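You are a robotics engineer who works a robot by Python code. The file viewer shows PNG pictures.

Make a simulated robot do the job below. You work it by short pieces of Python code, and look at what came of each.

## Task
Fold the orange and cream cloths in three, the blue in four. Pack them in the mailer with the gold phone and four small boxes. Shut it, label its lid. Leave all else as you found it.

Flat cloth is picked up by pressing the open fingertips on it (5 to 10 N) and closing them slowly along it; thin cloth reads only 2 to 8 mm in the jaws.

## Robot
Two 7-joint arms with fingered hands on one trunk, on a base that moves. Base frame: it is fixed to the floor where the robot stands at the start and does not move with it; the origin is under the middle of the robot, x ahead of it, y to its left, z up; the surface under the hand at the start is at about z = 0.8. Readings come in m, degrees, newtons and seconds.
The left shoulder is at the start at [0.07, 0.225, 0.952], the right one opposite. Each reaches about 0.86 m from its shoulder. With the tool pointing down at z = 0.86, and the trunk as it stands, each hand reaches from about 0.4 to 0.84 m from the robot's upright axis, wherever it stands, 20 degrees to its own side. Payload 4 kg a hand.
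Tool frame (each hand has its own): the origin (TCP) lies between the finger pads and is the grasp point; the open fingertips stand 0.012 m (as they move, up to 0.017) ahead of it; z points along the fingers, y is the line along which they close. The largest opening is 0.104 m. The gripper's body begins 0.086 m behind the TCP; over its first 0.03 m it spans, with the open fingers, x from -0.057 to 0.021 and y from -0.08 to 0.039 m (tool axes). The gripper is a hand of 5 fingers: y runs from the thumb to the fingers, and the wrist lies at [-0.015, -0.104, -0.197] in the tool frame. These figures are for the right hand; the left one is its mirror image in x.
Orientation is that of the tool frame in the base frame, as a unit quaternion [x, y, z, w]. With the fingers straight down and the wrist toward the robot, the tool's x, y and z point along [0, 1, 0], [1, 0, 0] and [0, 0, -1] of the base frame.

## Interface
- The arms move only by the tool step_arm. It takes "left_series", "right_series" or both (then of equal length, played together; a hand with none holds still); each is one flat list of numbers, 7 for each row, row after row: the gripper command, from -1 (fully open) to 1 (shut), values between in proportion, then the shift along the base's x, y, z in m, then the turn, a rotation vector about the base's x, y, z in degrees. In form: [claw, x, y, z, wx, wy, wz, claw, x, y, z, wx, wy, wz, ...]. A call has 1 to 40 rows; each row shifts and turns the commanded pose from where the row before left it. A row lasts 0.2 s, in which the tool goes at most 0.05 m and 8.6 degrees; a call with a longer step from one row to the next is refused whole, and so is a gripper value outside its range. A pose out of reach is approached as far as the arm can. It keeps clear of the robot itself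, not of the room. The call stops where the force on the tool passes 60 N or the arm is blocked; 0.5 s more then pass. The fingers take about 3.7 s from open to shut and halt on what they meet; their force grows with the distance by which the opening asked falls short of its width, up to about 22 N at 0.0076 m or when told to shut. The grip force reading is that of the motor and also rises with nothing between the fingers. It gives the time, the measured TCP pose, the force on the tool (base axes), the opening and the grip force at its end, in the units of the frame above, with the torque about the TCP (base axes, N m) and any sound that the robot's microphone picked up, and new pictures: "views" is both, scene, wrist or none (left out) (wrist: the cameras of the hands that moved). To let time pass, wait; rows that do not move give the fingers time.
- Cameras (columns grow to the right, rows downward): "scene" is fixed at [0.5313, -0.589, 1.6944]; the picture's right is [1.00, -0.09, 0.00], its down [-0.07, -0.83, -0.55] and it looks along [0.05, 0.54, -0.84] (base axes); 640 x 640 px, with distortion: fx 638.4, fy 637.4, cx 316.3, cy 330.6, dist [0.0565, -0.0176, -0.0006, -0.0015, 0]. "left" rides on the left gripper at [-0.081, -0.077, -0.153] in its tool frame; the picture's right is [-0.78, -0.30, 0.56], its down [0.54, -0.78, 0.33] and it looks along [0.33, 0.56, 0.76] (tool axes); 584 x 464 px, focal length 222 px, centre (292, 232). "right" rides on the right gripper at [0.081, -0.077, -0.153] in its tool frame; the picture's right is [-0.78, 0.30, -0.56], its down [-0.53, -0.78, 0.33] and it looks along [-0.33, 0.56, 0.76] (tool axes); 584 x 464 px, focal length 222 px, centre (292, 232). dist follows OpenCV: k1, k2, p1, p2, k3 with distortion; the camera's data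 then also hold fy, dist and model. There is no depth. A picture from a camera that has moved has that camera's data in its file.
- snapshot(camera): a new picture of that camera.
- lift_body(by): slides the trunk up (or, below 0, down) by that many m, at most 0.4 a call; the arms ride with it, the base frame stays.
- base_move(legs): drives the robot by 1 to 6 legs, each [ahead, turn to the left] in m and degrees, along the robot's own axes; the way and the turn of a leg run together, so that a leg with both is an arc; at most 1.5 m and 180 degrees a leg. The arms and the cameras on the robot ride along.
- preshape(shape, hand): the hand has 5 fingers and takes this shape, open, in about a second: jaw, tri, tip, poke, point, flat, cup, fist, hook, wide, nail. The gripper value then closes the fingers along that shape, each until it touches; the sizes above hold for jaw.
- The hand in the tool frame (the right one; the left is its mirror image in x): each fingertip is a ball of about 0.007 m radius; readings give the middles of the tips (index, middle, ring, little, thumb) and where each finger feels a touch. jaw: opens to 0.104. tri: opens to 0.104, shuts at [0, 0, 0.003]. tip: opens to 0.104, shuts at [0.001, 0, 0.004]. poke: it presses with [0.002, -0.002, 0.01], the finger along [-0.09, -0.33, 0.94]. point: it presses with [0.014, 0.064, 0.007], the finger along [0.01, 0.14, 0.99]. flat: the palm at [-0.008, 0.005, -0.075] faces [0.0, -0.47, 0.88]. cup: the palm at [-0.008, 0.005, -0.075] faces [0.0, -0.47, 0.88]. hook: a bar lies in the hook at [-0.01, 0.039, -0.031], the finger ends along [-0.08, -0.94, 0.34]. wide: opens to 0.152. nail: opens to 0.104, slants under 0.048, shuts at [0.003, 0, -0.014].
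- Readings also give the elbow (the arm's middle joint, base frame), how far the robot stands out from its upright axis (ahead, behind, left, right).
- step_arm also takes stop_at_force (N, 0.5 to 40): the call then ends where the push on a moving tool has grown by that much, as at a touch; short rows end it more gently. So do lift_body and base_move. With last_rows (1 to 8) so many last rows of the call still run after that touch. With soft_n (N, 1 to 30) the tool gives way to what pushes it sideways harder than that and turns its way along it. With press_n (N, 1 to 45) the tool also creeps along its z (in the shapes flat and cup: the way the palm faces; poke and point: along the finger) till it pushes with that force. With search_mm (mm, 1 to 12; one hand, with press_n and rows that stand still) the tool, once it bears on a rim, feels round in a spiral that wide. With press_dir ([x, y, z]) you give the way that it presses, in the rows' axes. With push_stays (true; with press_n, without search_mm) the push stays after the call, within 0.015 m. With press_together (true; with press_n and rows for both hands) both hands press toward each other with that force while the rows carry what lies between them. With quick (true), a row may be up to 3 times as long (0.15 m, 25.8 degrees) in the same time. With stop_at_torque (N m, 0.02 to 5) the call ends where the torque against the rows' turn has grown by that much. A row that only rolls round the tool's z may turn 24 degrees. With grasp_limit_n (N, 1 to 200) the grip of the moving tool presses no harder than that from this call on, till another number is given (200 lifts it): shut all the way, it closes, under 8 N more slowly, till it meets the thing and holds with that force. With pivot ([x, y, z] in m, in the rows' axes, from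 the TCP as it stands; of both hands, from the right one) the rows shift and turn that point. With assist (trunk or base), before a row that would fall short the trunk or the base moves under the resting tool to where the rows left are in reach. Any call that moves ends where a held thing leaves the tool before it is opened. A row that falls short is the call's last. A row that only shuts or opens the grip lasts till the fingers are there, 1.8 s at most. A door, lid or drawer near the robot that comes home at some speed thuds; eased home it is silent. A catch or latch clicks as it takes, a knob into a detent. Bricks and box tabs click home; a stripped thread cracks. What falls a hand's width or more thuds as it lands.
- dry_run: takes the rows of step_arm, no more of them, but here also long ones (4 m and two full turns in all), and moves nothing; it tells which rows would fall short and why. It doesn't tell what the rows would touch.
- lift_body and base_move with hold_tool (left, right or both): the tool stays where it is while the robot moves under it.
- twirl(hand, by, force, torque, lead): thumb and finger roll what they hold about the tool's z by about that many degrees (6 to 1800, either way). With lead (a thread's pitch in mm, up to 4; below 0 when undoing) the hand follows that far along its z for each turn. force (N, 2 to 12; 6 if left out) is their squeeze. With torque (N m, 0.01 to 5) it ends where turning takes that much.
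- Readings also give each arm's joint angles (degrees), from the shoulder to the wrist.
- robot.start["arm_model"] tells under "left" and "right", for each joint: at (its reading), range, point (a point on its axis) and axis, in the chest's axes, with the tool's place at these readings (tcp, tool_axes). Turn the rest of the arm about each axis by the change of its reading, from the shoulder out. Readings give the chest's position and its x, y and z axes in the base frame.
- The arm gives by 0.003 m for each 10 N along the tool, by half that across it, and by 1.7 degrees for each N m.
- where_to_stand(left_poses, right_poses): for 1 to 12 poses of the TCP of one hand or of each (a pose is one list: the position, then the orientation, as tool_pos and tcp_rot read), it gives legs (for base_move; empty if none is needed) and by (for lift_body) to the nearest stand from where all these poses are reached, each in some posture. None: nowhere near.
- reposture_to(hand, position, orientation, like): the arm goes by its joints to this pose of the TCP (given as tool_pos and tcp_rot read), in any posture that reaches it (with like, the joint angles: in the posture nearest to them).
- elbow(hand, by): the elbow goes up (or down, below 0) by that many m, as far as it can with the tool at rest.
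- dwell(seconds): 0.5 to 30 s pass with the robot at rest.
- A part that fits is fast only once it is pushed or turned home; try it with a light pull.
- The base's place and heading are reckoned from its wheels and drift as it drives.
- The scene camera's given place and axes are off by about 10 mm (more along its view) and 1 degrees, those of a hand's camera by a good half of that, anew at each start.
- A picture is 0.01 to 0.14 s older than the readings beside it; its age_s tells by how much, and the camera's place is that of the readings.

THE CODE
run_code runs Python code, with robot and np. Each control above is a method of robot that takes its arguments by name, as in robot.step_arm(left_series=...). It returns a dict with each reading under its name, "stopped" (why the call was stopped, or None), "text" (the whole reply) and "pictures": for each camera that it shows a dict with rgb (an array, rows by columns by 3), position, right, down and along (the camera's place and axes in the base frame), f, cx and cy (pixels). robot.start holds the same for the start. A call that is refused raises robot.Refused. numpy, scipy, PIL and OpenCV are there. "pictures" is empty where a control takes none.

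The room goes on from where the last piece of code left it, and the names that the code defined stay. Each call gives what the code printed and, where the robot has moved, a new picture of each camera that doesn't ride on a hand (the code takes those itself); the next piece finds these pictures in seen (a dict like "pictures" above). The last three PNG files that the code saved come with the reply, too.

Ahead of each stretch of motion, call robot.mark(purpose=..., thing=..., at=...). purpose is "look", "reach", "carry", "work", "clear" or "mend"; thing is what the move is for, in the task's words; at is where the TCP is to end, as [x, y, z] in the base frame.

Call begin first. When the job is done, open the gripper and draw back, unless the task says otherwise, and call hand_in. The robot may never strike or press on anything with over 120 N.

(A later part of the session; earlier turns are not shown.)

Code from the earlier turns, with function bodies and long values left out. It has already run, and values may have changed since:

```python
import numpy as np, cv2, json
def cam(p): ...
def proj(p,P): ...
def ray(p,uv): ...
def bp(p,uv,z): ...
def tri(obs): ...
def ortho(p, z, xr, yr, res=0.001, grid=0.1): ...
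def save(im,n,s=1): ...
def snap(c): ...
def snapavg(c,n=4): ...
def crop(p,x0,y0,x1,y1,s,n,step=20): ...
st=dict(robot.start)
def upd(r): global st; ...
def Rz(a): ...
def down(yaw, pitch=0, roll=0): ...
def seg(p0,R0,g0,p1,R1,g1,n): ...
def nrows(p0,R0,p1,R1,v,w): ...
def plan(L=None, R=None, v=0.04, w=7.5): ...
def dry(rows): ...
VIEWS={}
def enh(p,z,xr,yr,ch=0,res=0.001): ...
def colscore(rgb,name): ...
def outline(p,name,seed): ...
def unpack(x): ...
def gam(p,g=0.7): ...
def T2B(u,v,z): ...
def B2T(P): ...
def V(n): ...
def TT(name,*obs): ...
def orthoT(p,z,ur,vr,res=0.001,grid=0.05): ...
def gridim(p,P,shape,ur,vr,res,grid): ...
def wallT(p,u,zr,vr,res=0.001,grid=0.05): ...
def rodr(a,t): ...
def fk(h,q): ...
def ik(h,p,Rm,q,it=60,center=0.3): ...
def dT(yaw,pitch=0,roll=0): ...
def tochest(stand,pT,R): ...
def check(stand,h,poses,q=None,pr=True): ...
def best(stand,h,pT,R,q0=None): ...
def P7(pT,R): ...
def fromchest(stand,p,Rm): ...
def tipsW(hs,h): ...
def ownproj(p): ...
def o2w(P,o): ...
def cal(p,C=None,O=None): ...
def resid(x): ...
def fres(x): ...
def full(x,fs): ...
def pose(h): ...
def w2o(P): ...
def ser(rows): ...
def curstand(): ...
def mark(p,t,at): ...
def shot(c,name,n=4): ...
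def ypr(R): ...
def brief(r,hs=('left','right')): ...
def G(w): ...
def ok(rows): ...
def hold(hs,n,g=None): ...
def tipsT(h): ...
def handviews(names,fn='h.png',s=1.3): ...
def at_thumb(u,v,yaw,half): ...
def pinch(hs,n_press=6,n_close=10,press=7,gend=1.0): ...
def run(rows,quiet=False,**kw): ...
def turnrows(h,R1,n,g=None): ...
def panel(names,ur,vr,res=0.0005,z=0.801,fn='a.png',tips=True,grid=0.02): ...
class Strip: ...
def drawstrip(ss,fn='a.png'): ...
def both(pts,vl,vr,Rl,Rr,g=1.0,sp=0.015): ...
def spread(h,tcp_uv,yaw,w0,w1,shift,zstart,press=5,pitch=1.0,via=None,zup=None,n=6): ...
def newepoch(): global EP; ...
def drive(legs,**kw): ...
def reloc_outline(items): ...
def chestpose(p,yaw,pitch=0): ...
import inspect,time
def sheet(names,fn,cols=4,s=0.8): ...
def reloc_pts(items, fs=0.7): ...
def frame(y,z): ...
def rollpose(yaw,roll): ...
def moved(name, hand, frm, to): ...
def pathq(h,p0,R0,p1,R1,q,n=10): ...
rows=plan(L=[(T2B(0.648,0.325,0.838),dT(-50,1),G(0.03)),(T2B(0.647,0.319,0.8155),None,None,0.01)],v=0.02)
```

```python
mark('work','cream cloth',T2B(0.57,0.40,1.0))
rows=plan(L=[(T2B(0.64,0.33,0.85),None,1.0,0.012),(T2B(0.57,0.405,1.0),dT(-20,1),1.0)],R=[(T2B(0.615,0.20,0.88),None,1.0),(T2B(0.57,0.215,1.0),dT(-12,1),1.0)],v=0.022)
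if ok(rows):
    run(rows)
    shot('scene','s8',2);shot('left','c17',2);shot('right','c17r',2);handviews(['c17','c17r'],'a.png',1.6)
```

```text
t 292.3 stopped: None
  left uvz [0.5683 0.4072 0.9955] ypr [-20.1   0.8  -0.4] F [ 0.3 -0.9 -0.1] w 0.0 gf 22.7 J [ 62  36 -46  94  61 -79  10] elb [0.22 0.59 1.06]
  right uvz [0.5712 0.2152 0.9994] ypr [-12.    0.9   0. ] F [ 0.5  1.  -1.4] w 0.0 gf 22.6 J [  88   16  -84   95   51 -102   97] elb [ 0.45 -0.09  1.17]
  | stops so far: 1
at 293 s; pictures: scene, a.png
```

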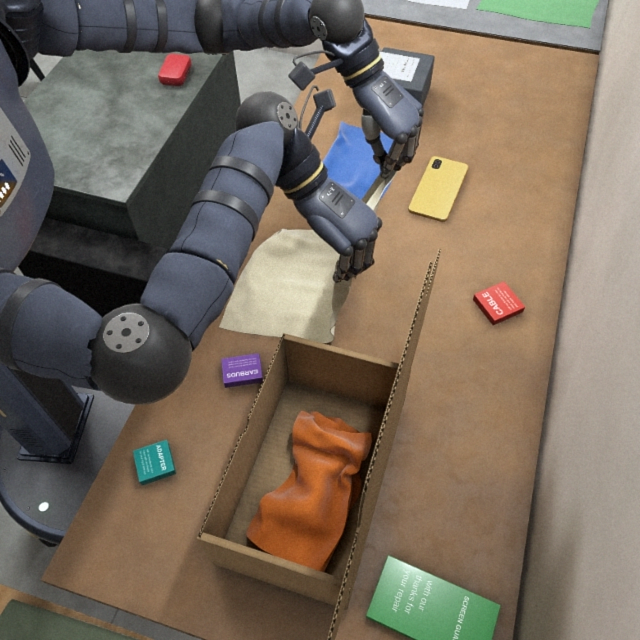

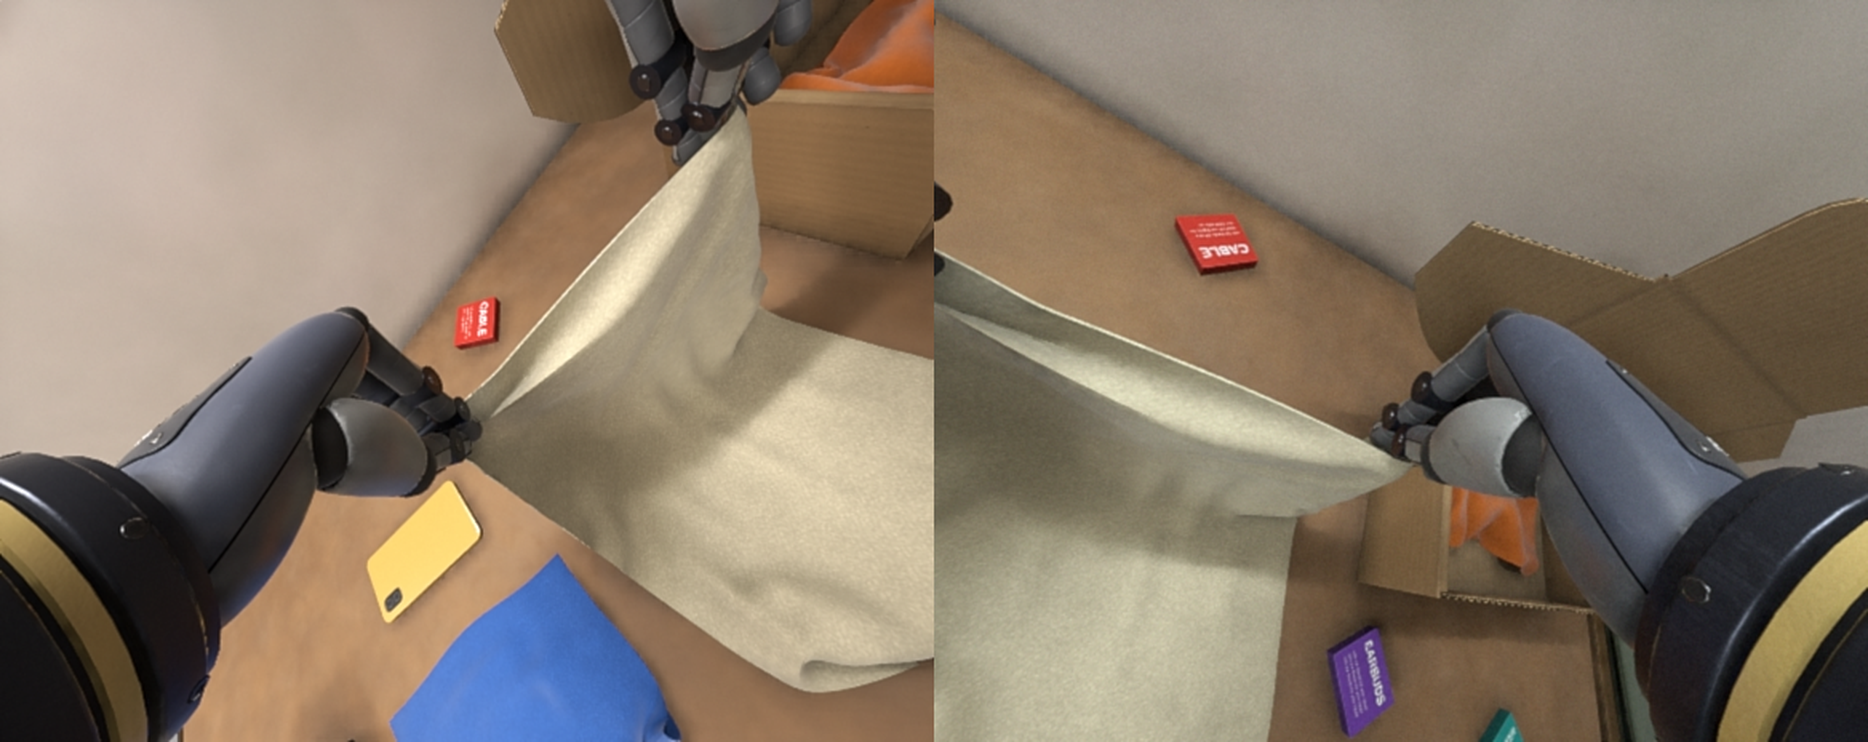

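```python
S=curstand();qL=np.radians(st['left_joint angles']);qR=np.radians(st['right_joint angles'])
Lp=[((0.525,0.418,1.11),dT(-12,15)),((0.49,0.42,1.19),dT(-8,25))];Rp=[((0.525,0.222,1.11),dT(5,15)),((0.49,0.222,1.19),dT(12,25))]
check(S,'left',Lp,qL);check(S,'right',Rp,qR)
rows=plan(L=[(T2B(*p),R,1.0) for p,R in Lp],R=[(T2B(*p),R,1.0) for p,R in Rp],v=0.025)
if ok(rows):
    mark('work','cream cloth',T2B(0.49,0.42,1.19))
    run(rows);time.sleep(3)
    shot('scene','s9',2);shot('left','c18',2);shot('right','c18r',2);handviews(['c18','c18r'],'a.png',1.6)
```

```text
left [0.525 0.418 1.11 ] m 32 j4 q [ 71.  49. -46. 112.  62. -76.  28.] elb [0.18 0.64 1.11] wr [0.38 0.46 1.27] wr_c [0.45 0.25 0.1 ]
left [0.49 0.42 1.19] m 23 j4 q [ 80.  57. -47. 121.  64. -74.  39.] elb [0.15 0.66 1.15] wr [0.32 0.46 1.32] wr_c [0.38 0.26 0.15]
right [0.525 0.222 1.11 ] m 27 j6 q [ 118.   19. -100.  112.   63.  -88.  101.] elb [ 0.41 -0.11  1.32] wr [0.38 0.19 1.27] wr_c [ 0.38 -0.01  0.1 ]
right [0.49  0.222 1.19 ] m 25 j4 q [130.  21. -99. 119.  64. -86. 101.] elb [ 0.38 -0.13  1.38] wr [0.32 0.17 1.32] wr_c [ 0.32 -0.02  0.15]
t 295.2 stopped: None
  left uvz [0.4898 0.4196 1.1908] ypr [-7.7 25.   0.1] F [-1.9 -4.2 -1.2] w 0.0 gf 21.9 J [ 69  47 -30 121  58 -86  33] elb [0.18 0.63 1.11]
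  right uvz [0.4897 0.2225 1.1903] ypr [12.  24.9 -0.1] F [-1.6  0.4 -1. ] w 0.0 gf 22.2 J [ 110   21  -80  119   53 -103   90] elb [ 0.43 -0.12  1.29]
  | stops so far: 1
at 297 s; pictures: scene, a.png
```

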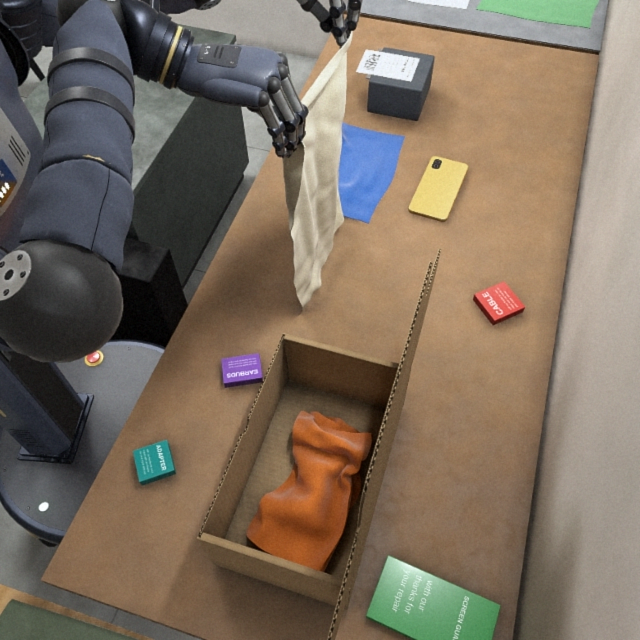

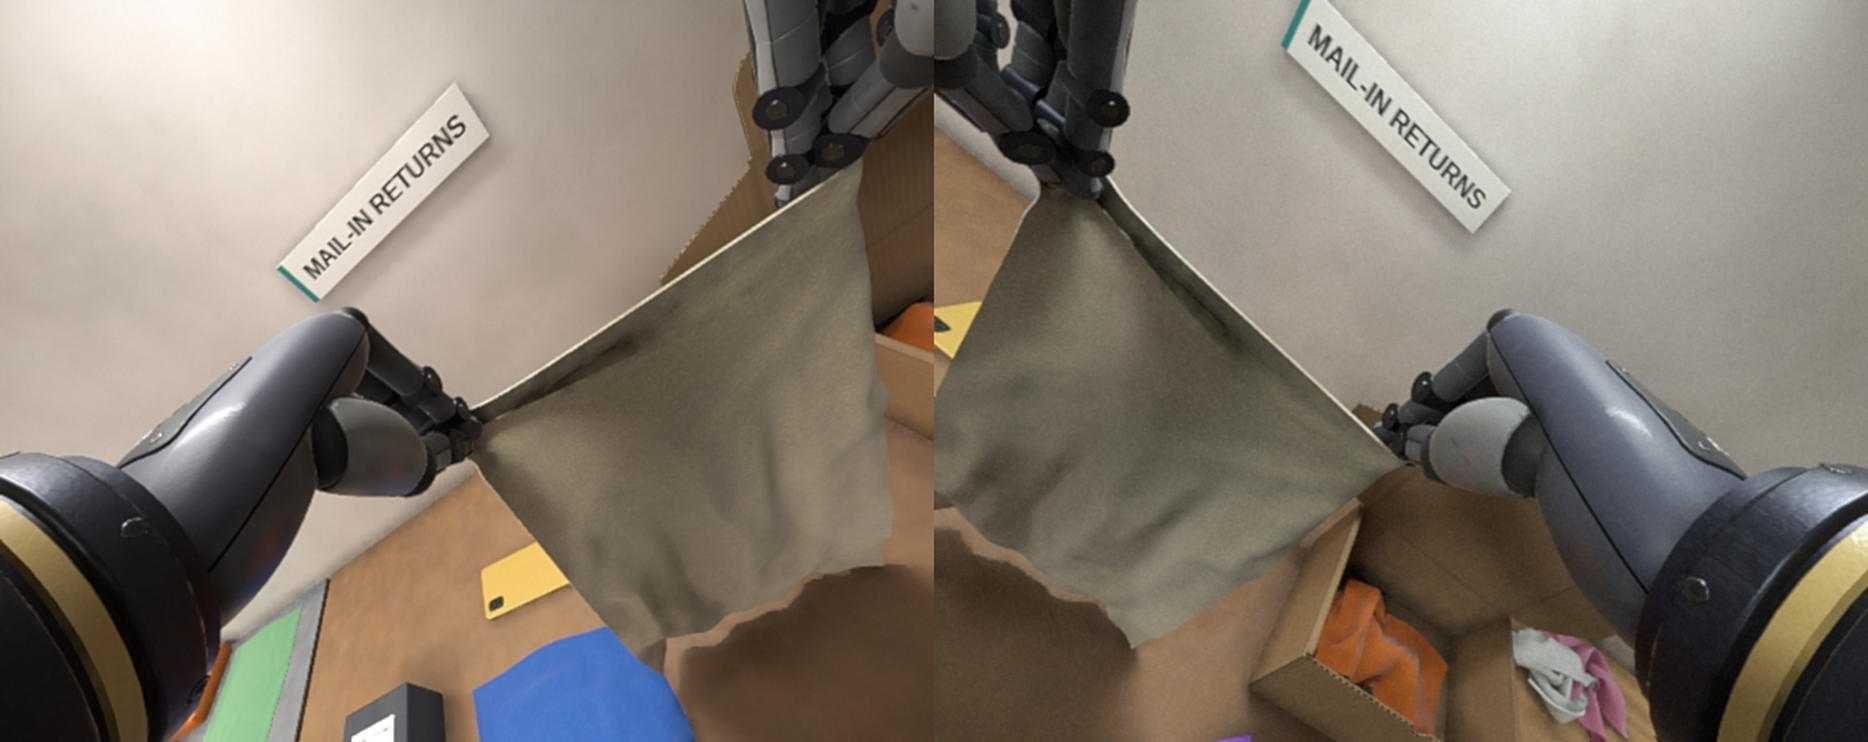

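```python
shot('scene','s9',3);shot('left','c18',3);shot('right','c18r',3)
crop(VIEWS['c18'],350,300,584,464,5,'a.png');crop(VIEWS['s9'],260,150,370,320,7,'b.png');crop(VIEWS['c18r'],0,260,200,430,5,'c.png')
print(st['left_ft_force'],st['right_ft_force'])
```

```text
[-3.4, -3.1, -1.2] [-1.3, 1.0, -1.0]
at 297 s; pictures: a.png, b.png, c.png
```

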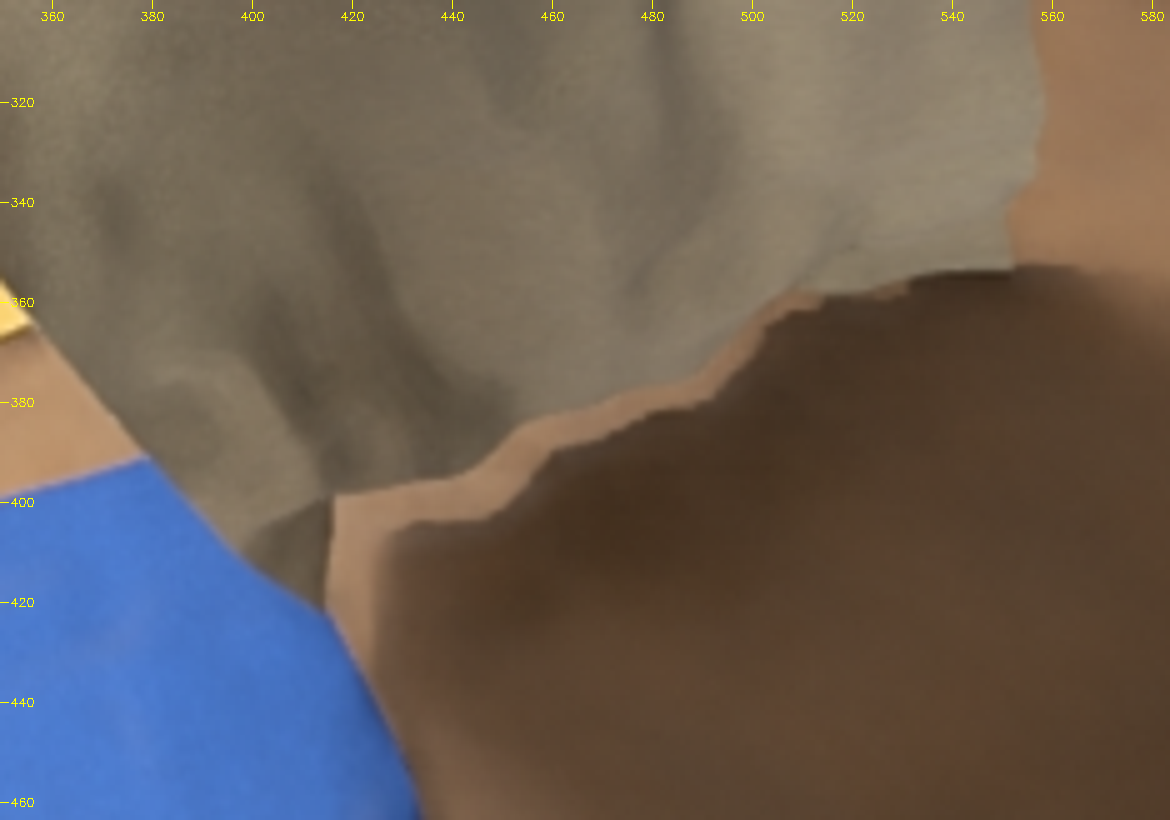

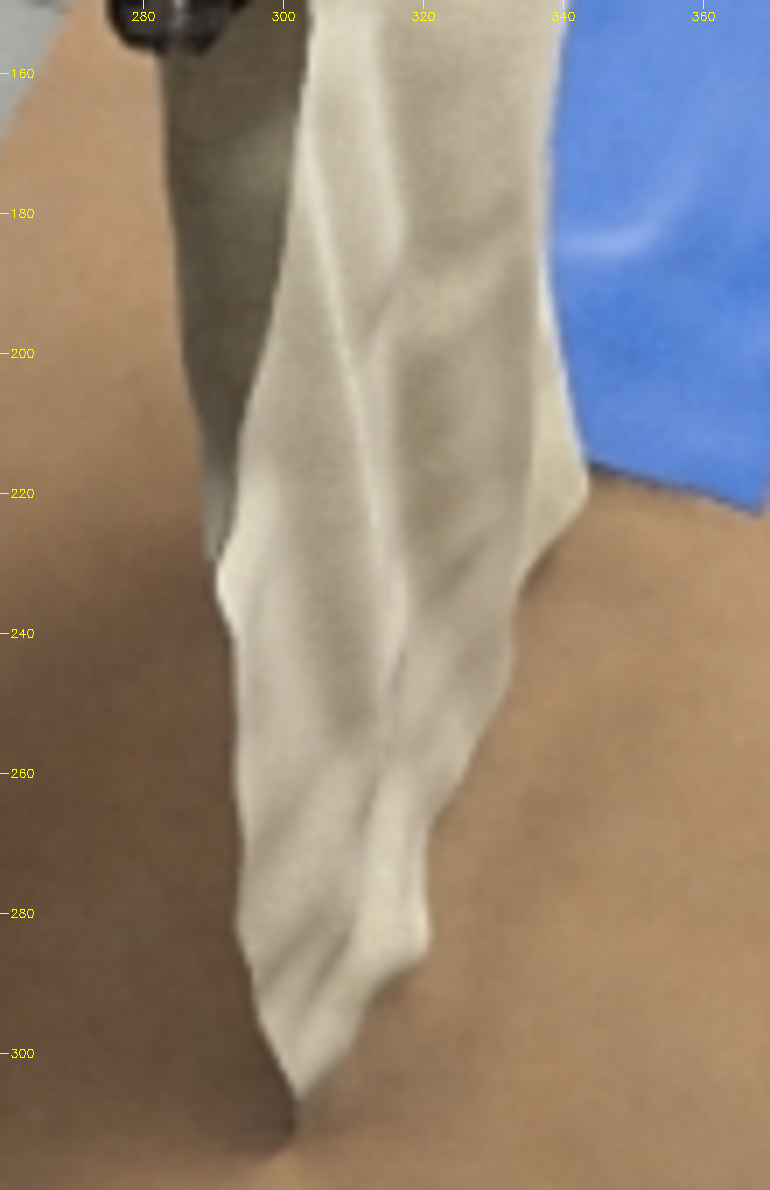

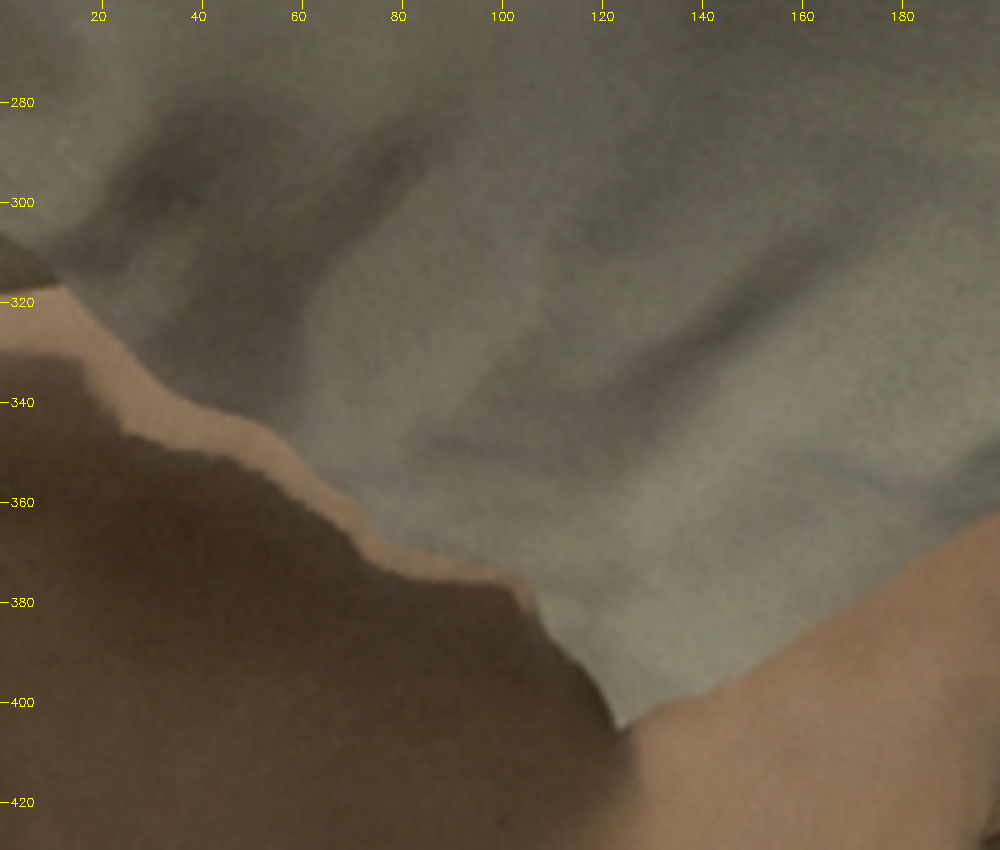

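```python
TT('k2',('c18',(552.3,353.3)),('c18r',(123,405)),('s9',(302.3,307)))
TT('k3',('c18',(414.5,422)),('s9',(343.5,219)))
TT('k3b',('c18',(416,398.5)),('c18r',(12,316.5)))
TT('mid',('c18',(506,358)),('c18r',(103,374)),('s9',(321,284)))
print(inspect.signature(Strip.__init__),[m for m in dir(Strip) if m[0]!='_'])
print(tipsT('left'),tipsT('right'))
```

```text
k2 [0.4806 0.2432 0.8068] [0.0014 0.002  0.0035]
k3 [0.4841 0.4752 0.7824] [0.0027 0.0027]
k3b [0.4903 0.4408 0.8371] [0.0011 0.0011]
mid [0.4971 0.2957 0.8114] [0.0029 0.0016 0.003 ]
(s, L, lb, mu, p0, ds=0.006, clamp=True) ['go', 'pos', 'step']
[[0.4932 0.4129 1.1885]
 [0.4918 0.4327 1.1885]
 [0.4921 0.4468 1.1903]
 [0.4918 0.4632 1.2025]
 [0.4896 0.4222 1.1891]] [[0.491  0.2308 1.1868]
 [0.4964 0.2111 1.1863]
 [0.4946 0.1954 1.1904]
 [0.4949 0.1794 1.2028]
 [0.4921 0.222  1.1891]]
at 297 s; pictures: none, as the robot has not moved
```

```python
def two(pts,vl,vr,yl,yr,sp=0.015,g=1.0):
    # pts: (u,z,pitch[,dv])
    return plan(L=[(T2B(p[0],vl+(p[3] if len(p)>3 else 0),p[1]),dT(yl,p[2]),g) for p in pts],R=[(T2B(p[0],vr+(p[3] if len(p)>3 else 0),p[1]),dT(yr,p[2]),g) for p in pts],v=sp)
rows=two([(0.485,1.193,25,0.0),(0.52,1.17,25),(0.553,1.15,24),(0.585,1.10,22),(0.612,1.046,20)],0.40,0.203,-8,12)
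if ok(rows):
    mark('work','cream cloth',T2B(0.612,0.40,1.046))
    run(rows)
    shot('scene','s10',2);shot('left','c19',2);shot('right','c19r',2);handviews(['c19','c19r'],'a.png',1.6)
    save(np.hstack([orthoT(V(n),0.803,(0.42,0.72),(0.15,0.52),0.0006,0.02) for n in('s10','c19','c19r')]),'b.png',1)
```

```text
t 301.2 stopped: None
  left uvz [0.6129 0.4    1.0445] ypr [-8.2 19.8 -0.1] F [-1.8 -3.9 -0.2] w 0.0 gf 21.8 J [ 60  36 -44 100  43 -68  26] elb [0.22 0.58 1.05]
  right uvz [0.613  0.2025 1.0449] ypr [11.8 20.3  0. ] F [-0.3  1.4  0.6] w 0.0 gf 21.8 J [ 95  29 -92 107  37 -80  85] elb [ 0.44 -0.16  1.2 ]
  | stops so far: 1
at 303 s; pictures: scene, a.png, b.png
```

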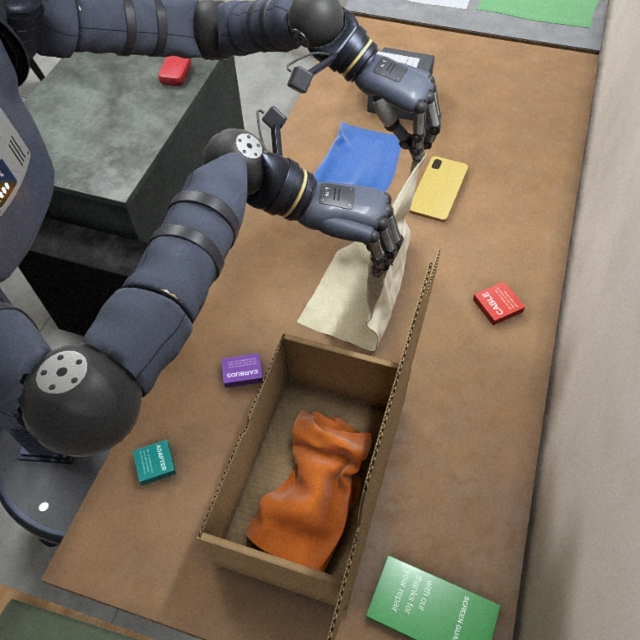

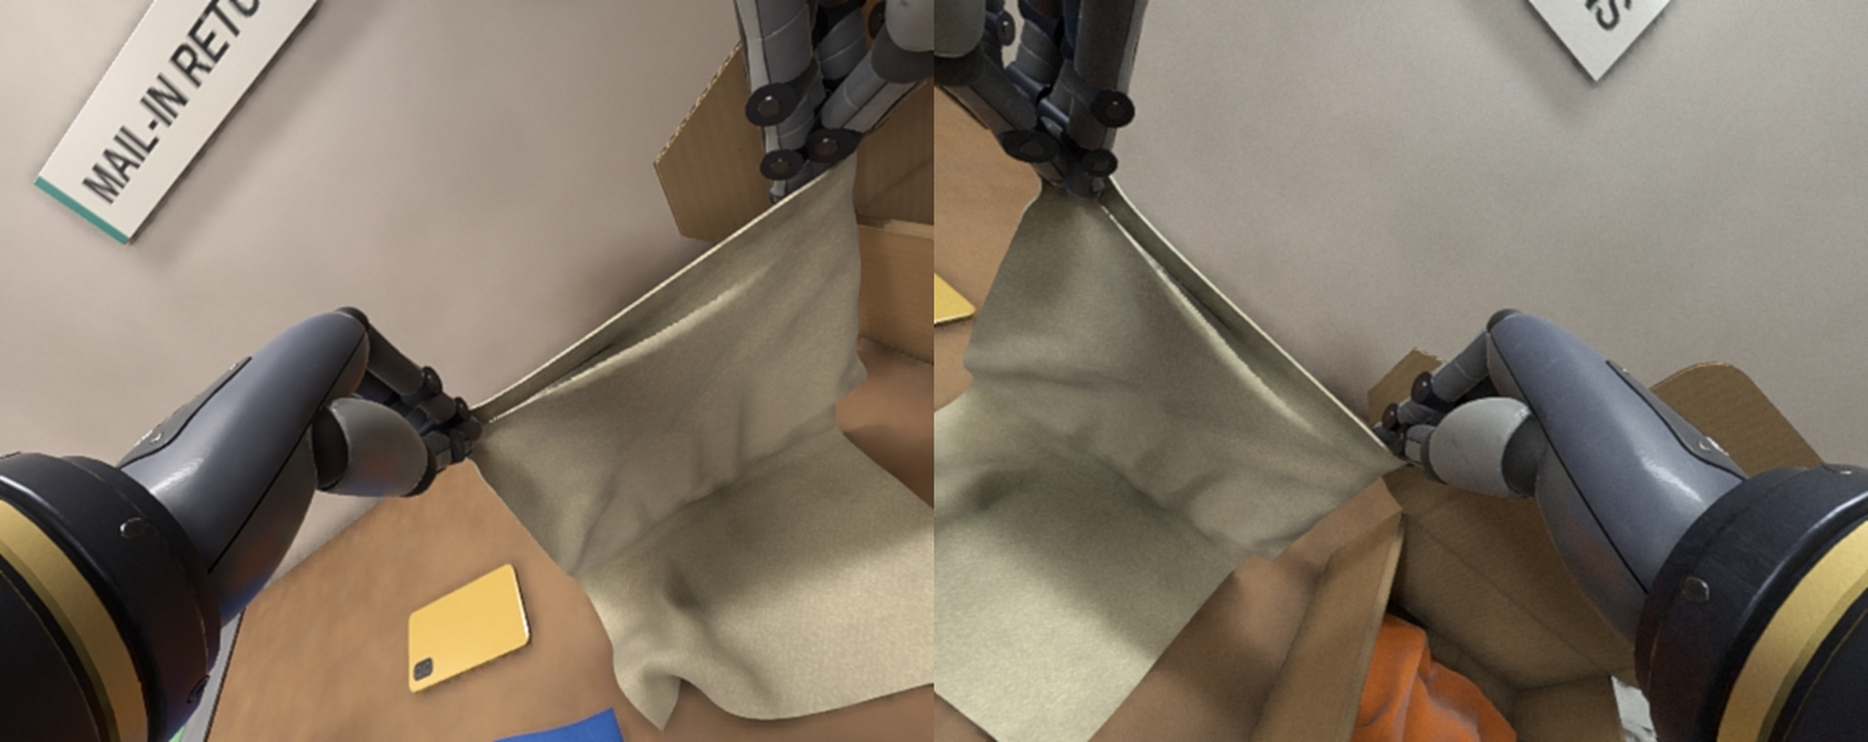

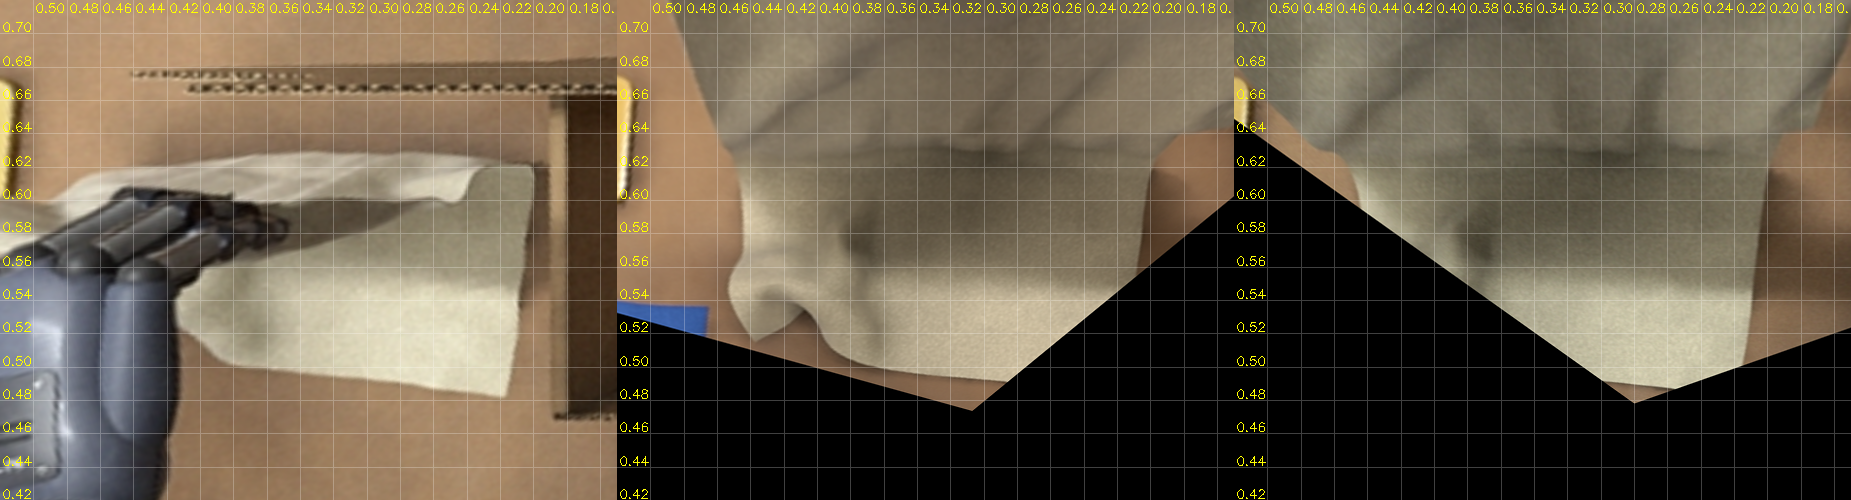

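```python
def zig(c0,ang,half,pts,yl,yr,dl=(0,0),sp=0.014,g=1.0):
    # pts: (s, zL, zR, pitch[, extra s of the left hand])
    a=np.array([np.cos(np.radians(ang)),np.sin(np.radians(ang))]);b=np.array([-a[1],a[0]]);L=[];R=[]
    for p in pts:
        c=np.array(c0)+p[0]*a;e=p[4] if len(p)>4 else 0
        L.append((T2B(*(c+half*b+e*a),p[1]),dT(yl,p[3]),g));R.append((T2B(*(c-half*b),p[2]),dT(yr,p[3]),g))
    return plan(L=L,R=R,v=sp)
rows=zig((0.497,0.335),-7,0.098,[(0.12,1.034,1.052,18),(0.06,0.995,1.013,12),(-0.012,0.946,0.964,5),(-0.019,0.918,0.934,2)],-14,8)
if ok(rows):
    mark('work','cream cloth',T2B(0.49,0.434,0.918))
    run(rows)
    shot('scene','s11',2);shot('left','c20',2);shot('right','c20r',2);handviews(['c20','c20r'],'a.png',1.6)
    crop(VIEWS['s11'],270,200,430,370,6,'b.png')
```

```text
t 306.6 stopped: None
  left uvz [0.4893 0.4345 0.9185] ypr [-14.1   1.9  -0.1] F [ 0.2 -2.   0.9] w 0.0 gf 22.0 J [ 46  50 -45 112  55 -70  21] elb [0.13 0.63 1.03]
  right uvz [0.4655 0.2402 0.9339] ypr [ 8.   2.  -0.1] F [-0.3  1.4  0.4] w 0.0 gf 21.4 J [ 86  16 -95 114  46 -95 102] elb [ 0.45 -0.09  1.15]
  | stops so far: 1
at 307 s; pictures: scene, a.png, b.png
```

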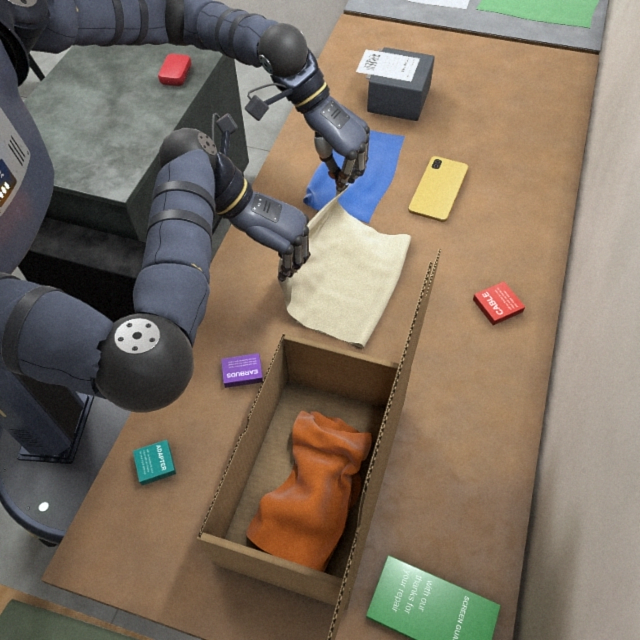

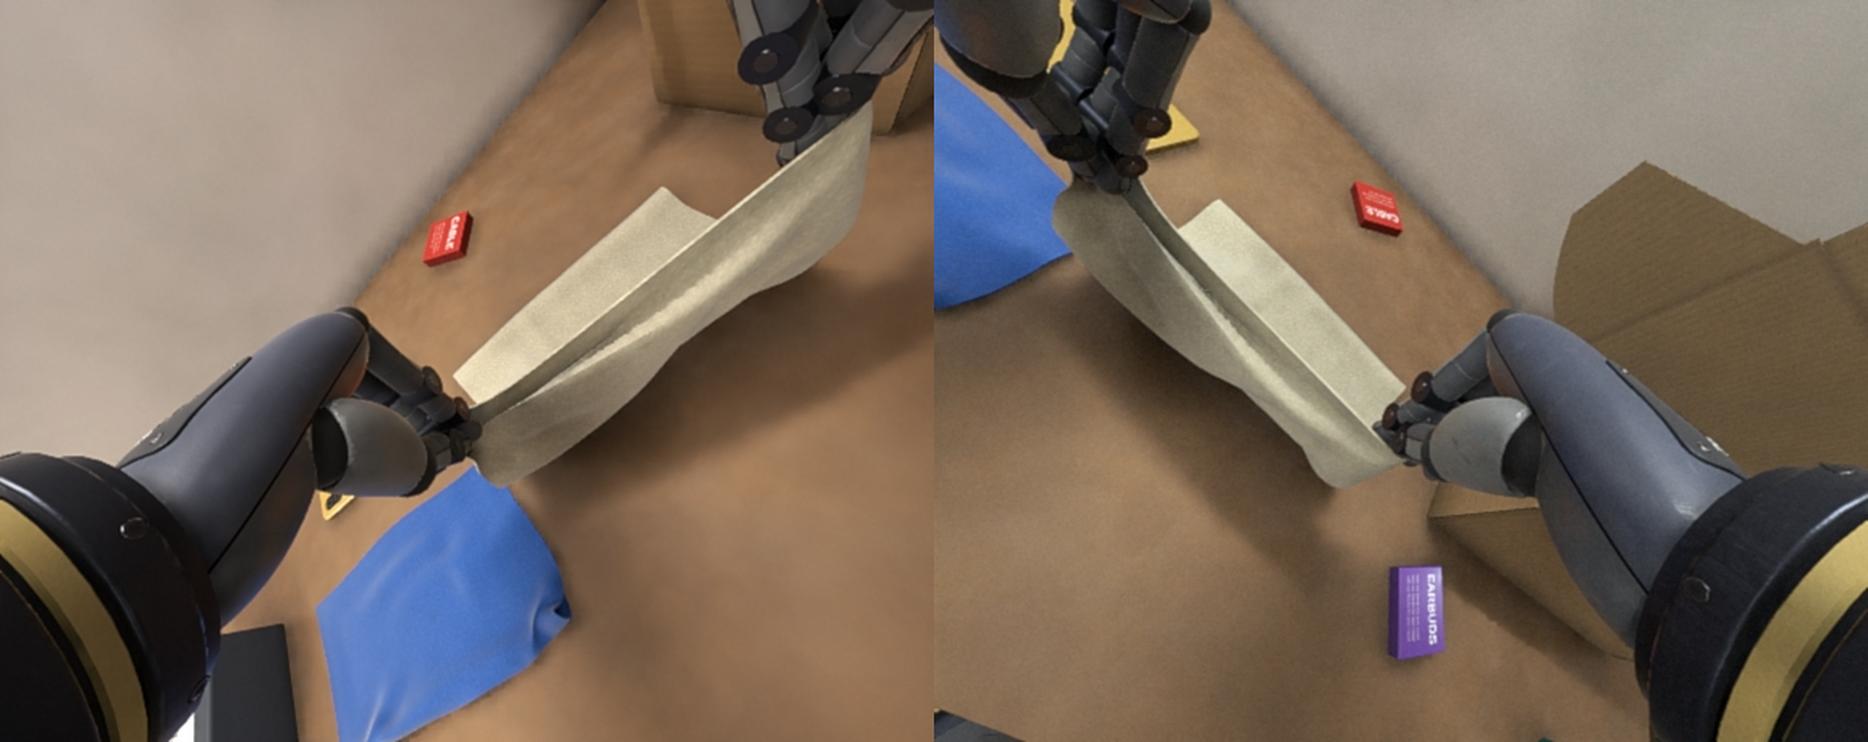

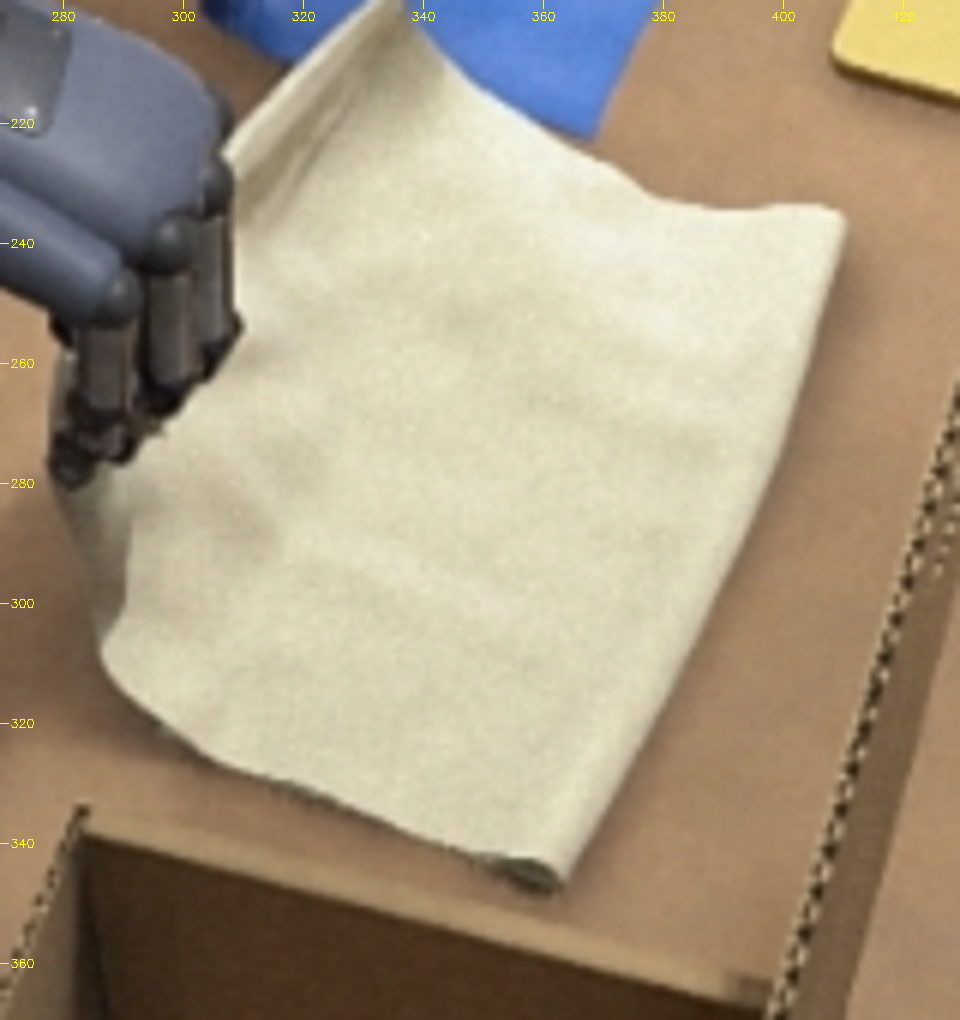

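```python
for uv in[(363.5,345),(410,237),(388,301),(296,322)]: print(B2T(bp(V('s11'),np.array([uv]),0.806)[0]).round(3))
TT('foldR',('s11',(363,344)),('c20',(415.5,117)));TT('foldL',('s11',(409.5,235.5)),('c20r',(178,124.5)),('c20',(284,235)))
TT('bendR',('s11',(286.5,309)),('c20r',(250,304)))
```

```text
[0.602 0.205 0.806]
[0.619 0.45  0.806]
[0.617 0.301 0.806]
[0.483 0.214 0.806]
foldR [0.5988 0.2026 0.8089] [0.0025 0.0025]
foldL [0.6177 0.4478 0.8121] [0.0001 0.001  0.0011]
bendR [0.465  0.2219 0.8255] [0.0004 0.0004]
at 307 s; pictures: none, as the robot has not moved
```

```python
rows=zig((0.497,0.333),-6,0.098,[(0.04,0.888,0.903,1,-0.008),(0.088,0.855,0.864,1,-0.016),(0.114,0.829,0.829,1,-0.021)],-14,8,sp=0.012)
if ok(rows):
    mark('work','cream cloth',T2B(0.60,0.42,0.829))
    run(rows)
    shot('scene','s12',2);shot('left','c21',2);shot('right','c21r',2);handviews(['c21','c21r'],'a.png',1.6)
    save(np.hstack([orthoT(V(n),0.807,(0.44,0.68),(0.16,0.50),0.00055,0.02) for n in('s12','c21','c21r')]),'b.png',1)
```

```text
t 310.4 stopped: None
  left uvz [0.6003 0.4204 0.8294] ypr [-13.9   1.    0.2] F [ 0.3 -2.3  0.1] w 0.0 gf 22.3 J [ 50  32 -51  80  48 -60   9] elb [0.21 0.56 1.  ]
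  right uvz [0.6005 0.2229 0.8293] ypr [8.  0.9 0.2] F [-1.9  0.9  2.2] w 0.0 gf 21.8 J [  78   19 -100   87   40  -70   87] elb [ 0.44 -0.1   1.1 ]
  | stops so far: 1
at 310 s; pictures: scene, a.png, b.png
```

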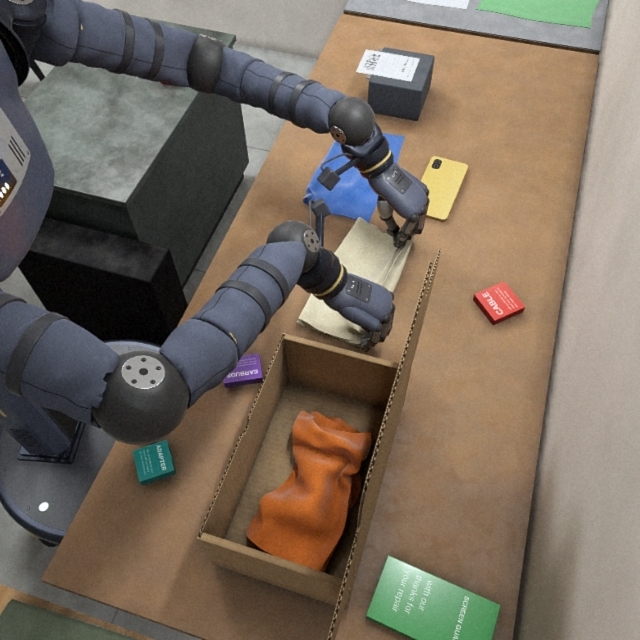

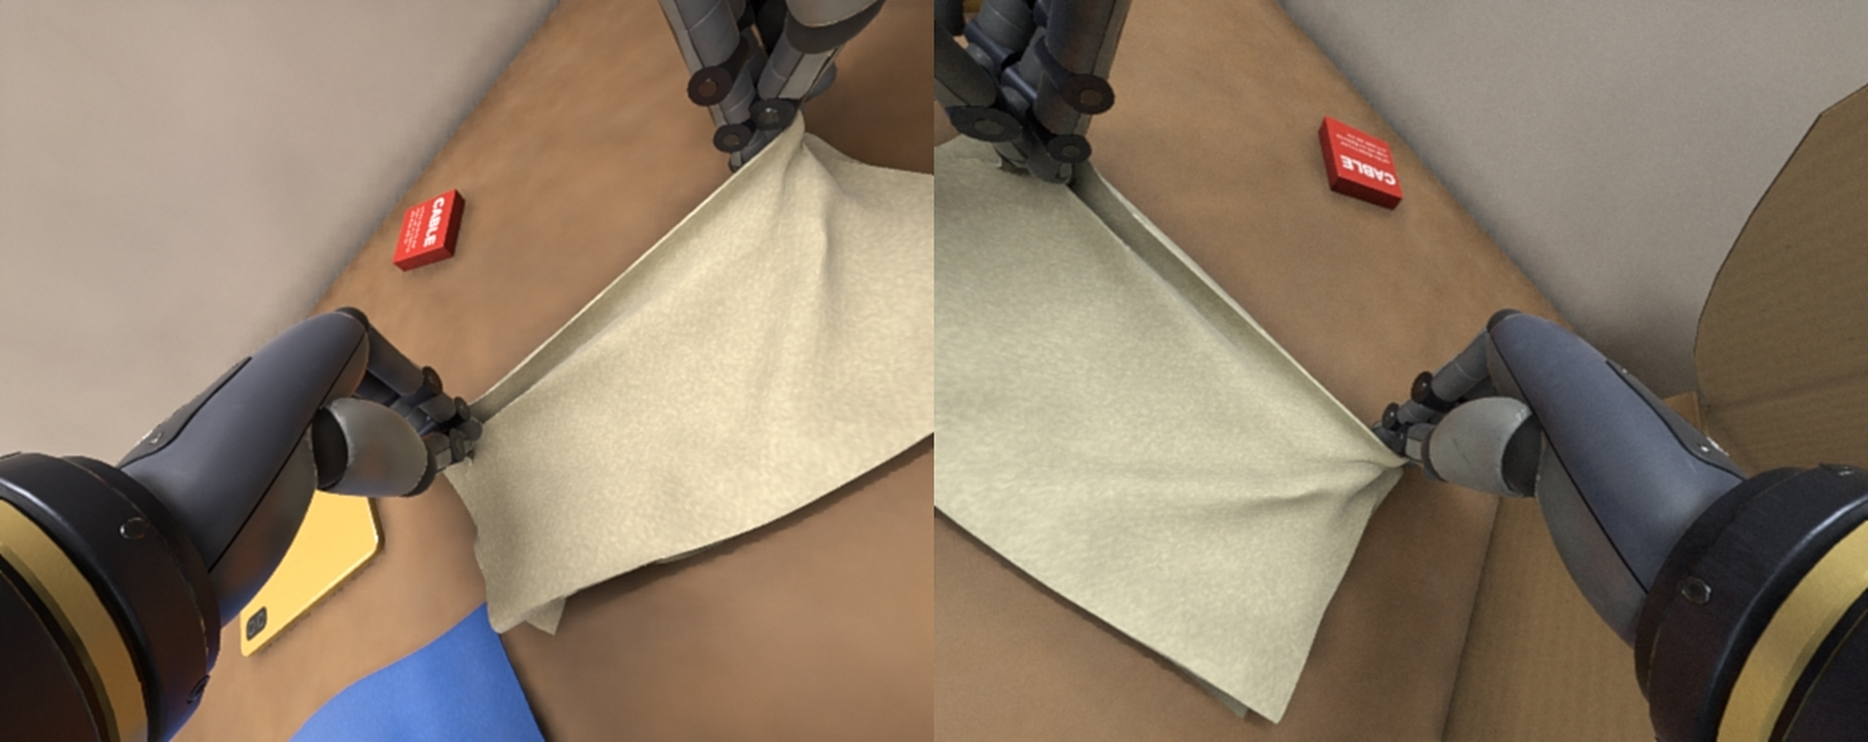

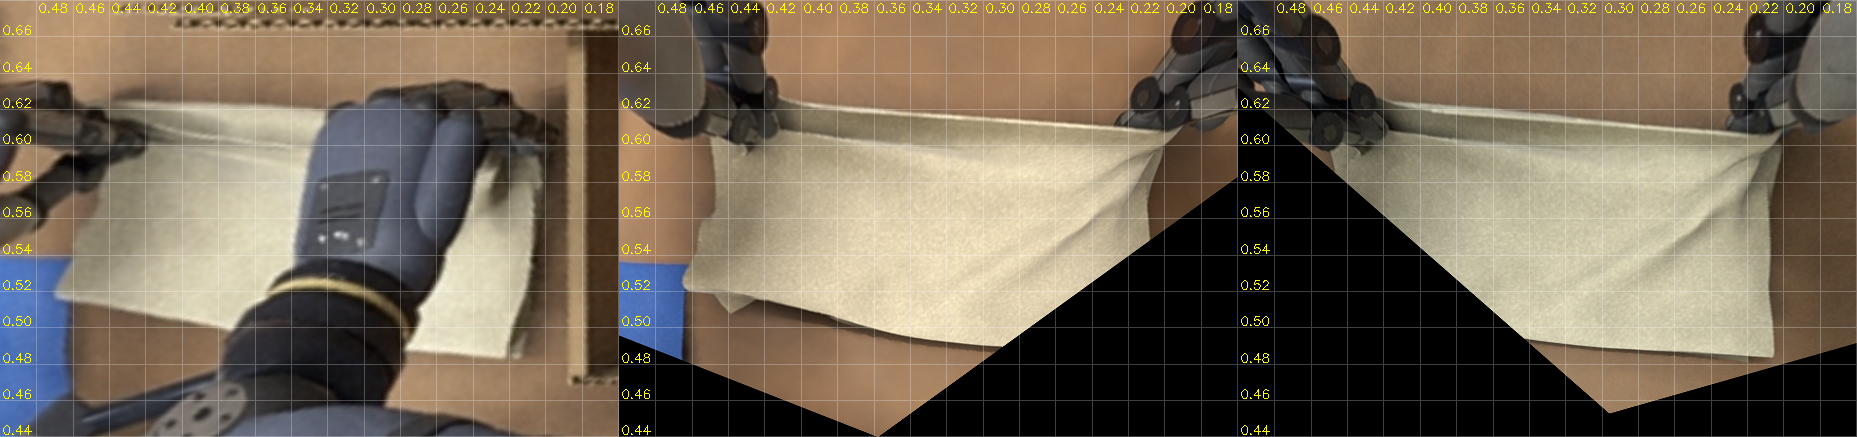

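```python
mark('clear','cream cloth',T2B(0.57,0.42,0.93))
run(plan(L=[(T2B(0.602,0.421,0.822),None,1.0)],R=[(T2B(0.60,0.213,0.822),dT(-15,1),1.0)],v=0.008),quiet=True)
run(plan(L=[(T2B(0.602,0.421,0.824),None,G(0.024))],R=[(T2B(0.607,0.211,0.824),None,G(0.02))],v=0.01),quiet=True)
run(hold(['left','right'],2),quiet=True)
run(plan(L=[(T2B(0.602,0.423,0.865),None,None,0.015),(T2B(0.56,0.47,0.93),dT(-14,1),G(0.04))],R=[(T2B(0.607,0.211,0.865),None,None,0.015),(T2B(0.54,0.21,0.97),dT(5,1),G(0.04))],v=0.03))
shot('scene','s13',2);shot('left','c22',2);shot('right','c22r',2);handviews(['c22','c22r'],'a.png',1.6)
save(np.hstack([orthoT(V(n),0.807,(0.44,0.68),(0.16,0.50),0.00055,0.02) for n in('s13','c22','c22r')]),'b.png',1)
```

```text
t 315.6 stopped: None
  left uvz [0.5605 0.4704 0.9296] ypr [-13.9   0.9  -0.3] F [ 0.7 -0.2 -1.3] w 0.0386 gf 0.1 J [ 54  43 -46  93  59 -70   9] elb [0.18 0.61 1.04]
  right uvz [0.5398 0.2104 0.9704] ypr [ 5.2  1.1 -0.1] F [ 0.1 -0.6 -0.1] w 0.04 gf 0.0 J [ 89  23 -90 106  51 -90  91] elb [ 0.45 -0.12  1.17]
  | stops so far: 1
at 316 s; pictures: scene, a.png, b.png
```

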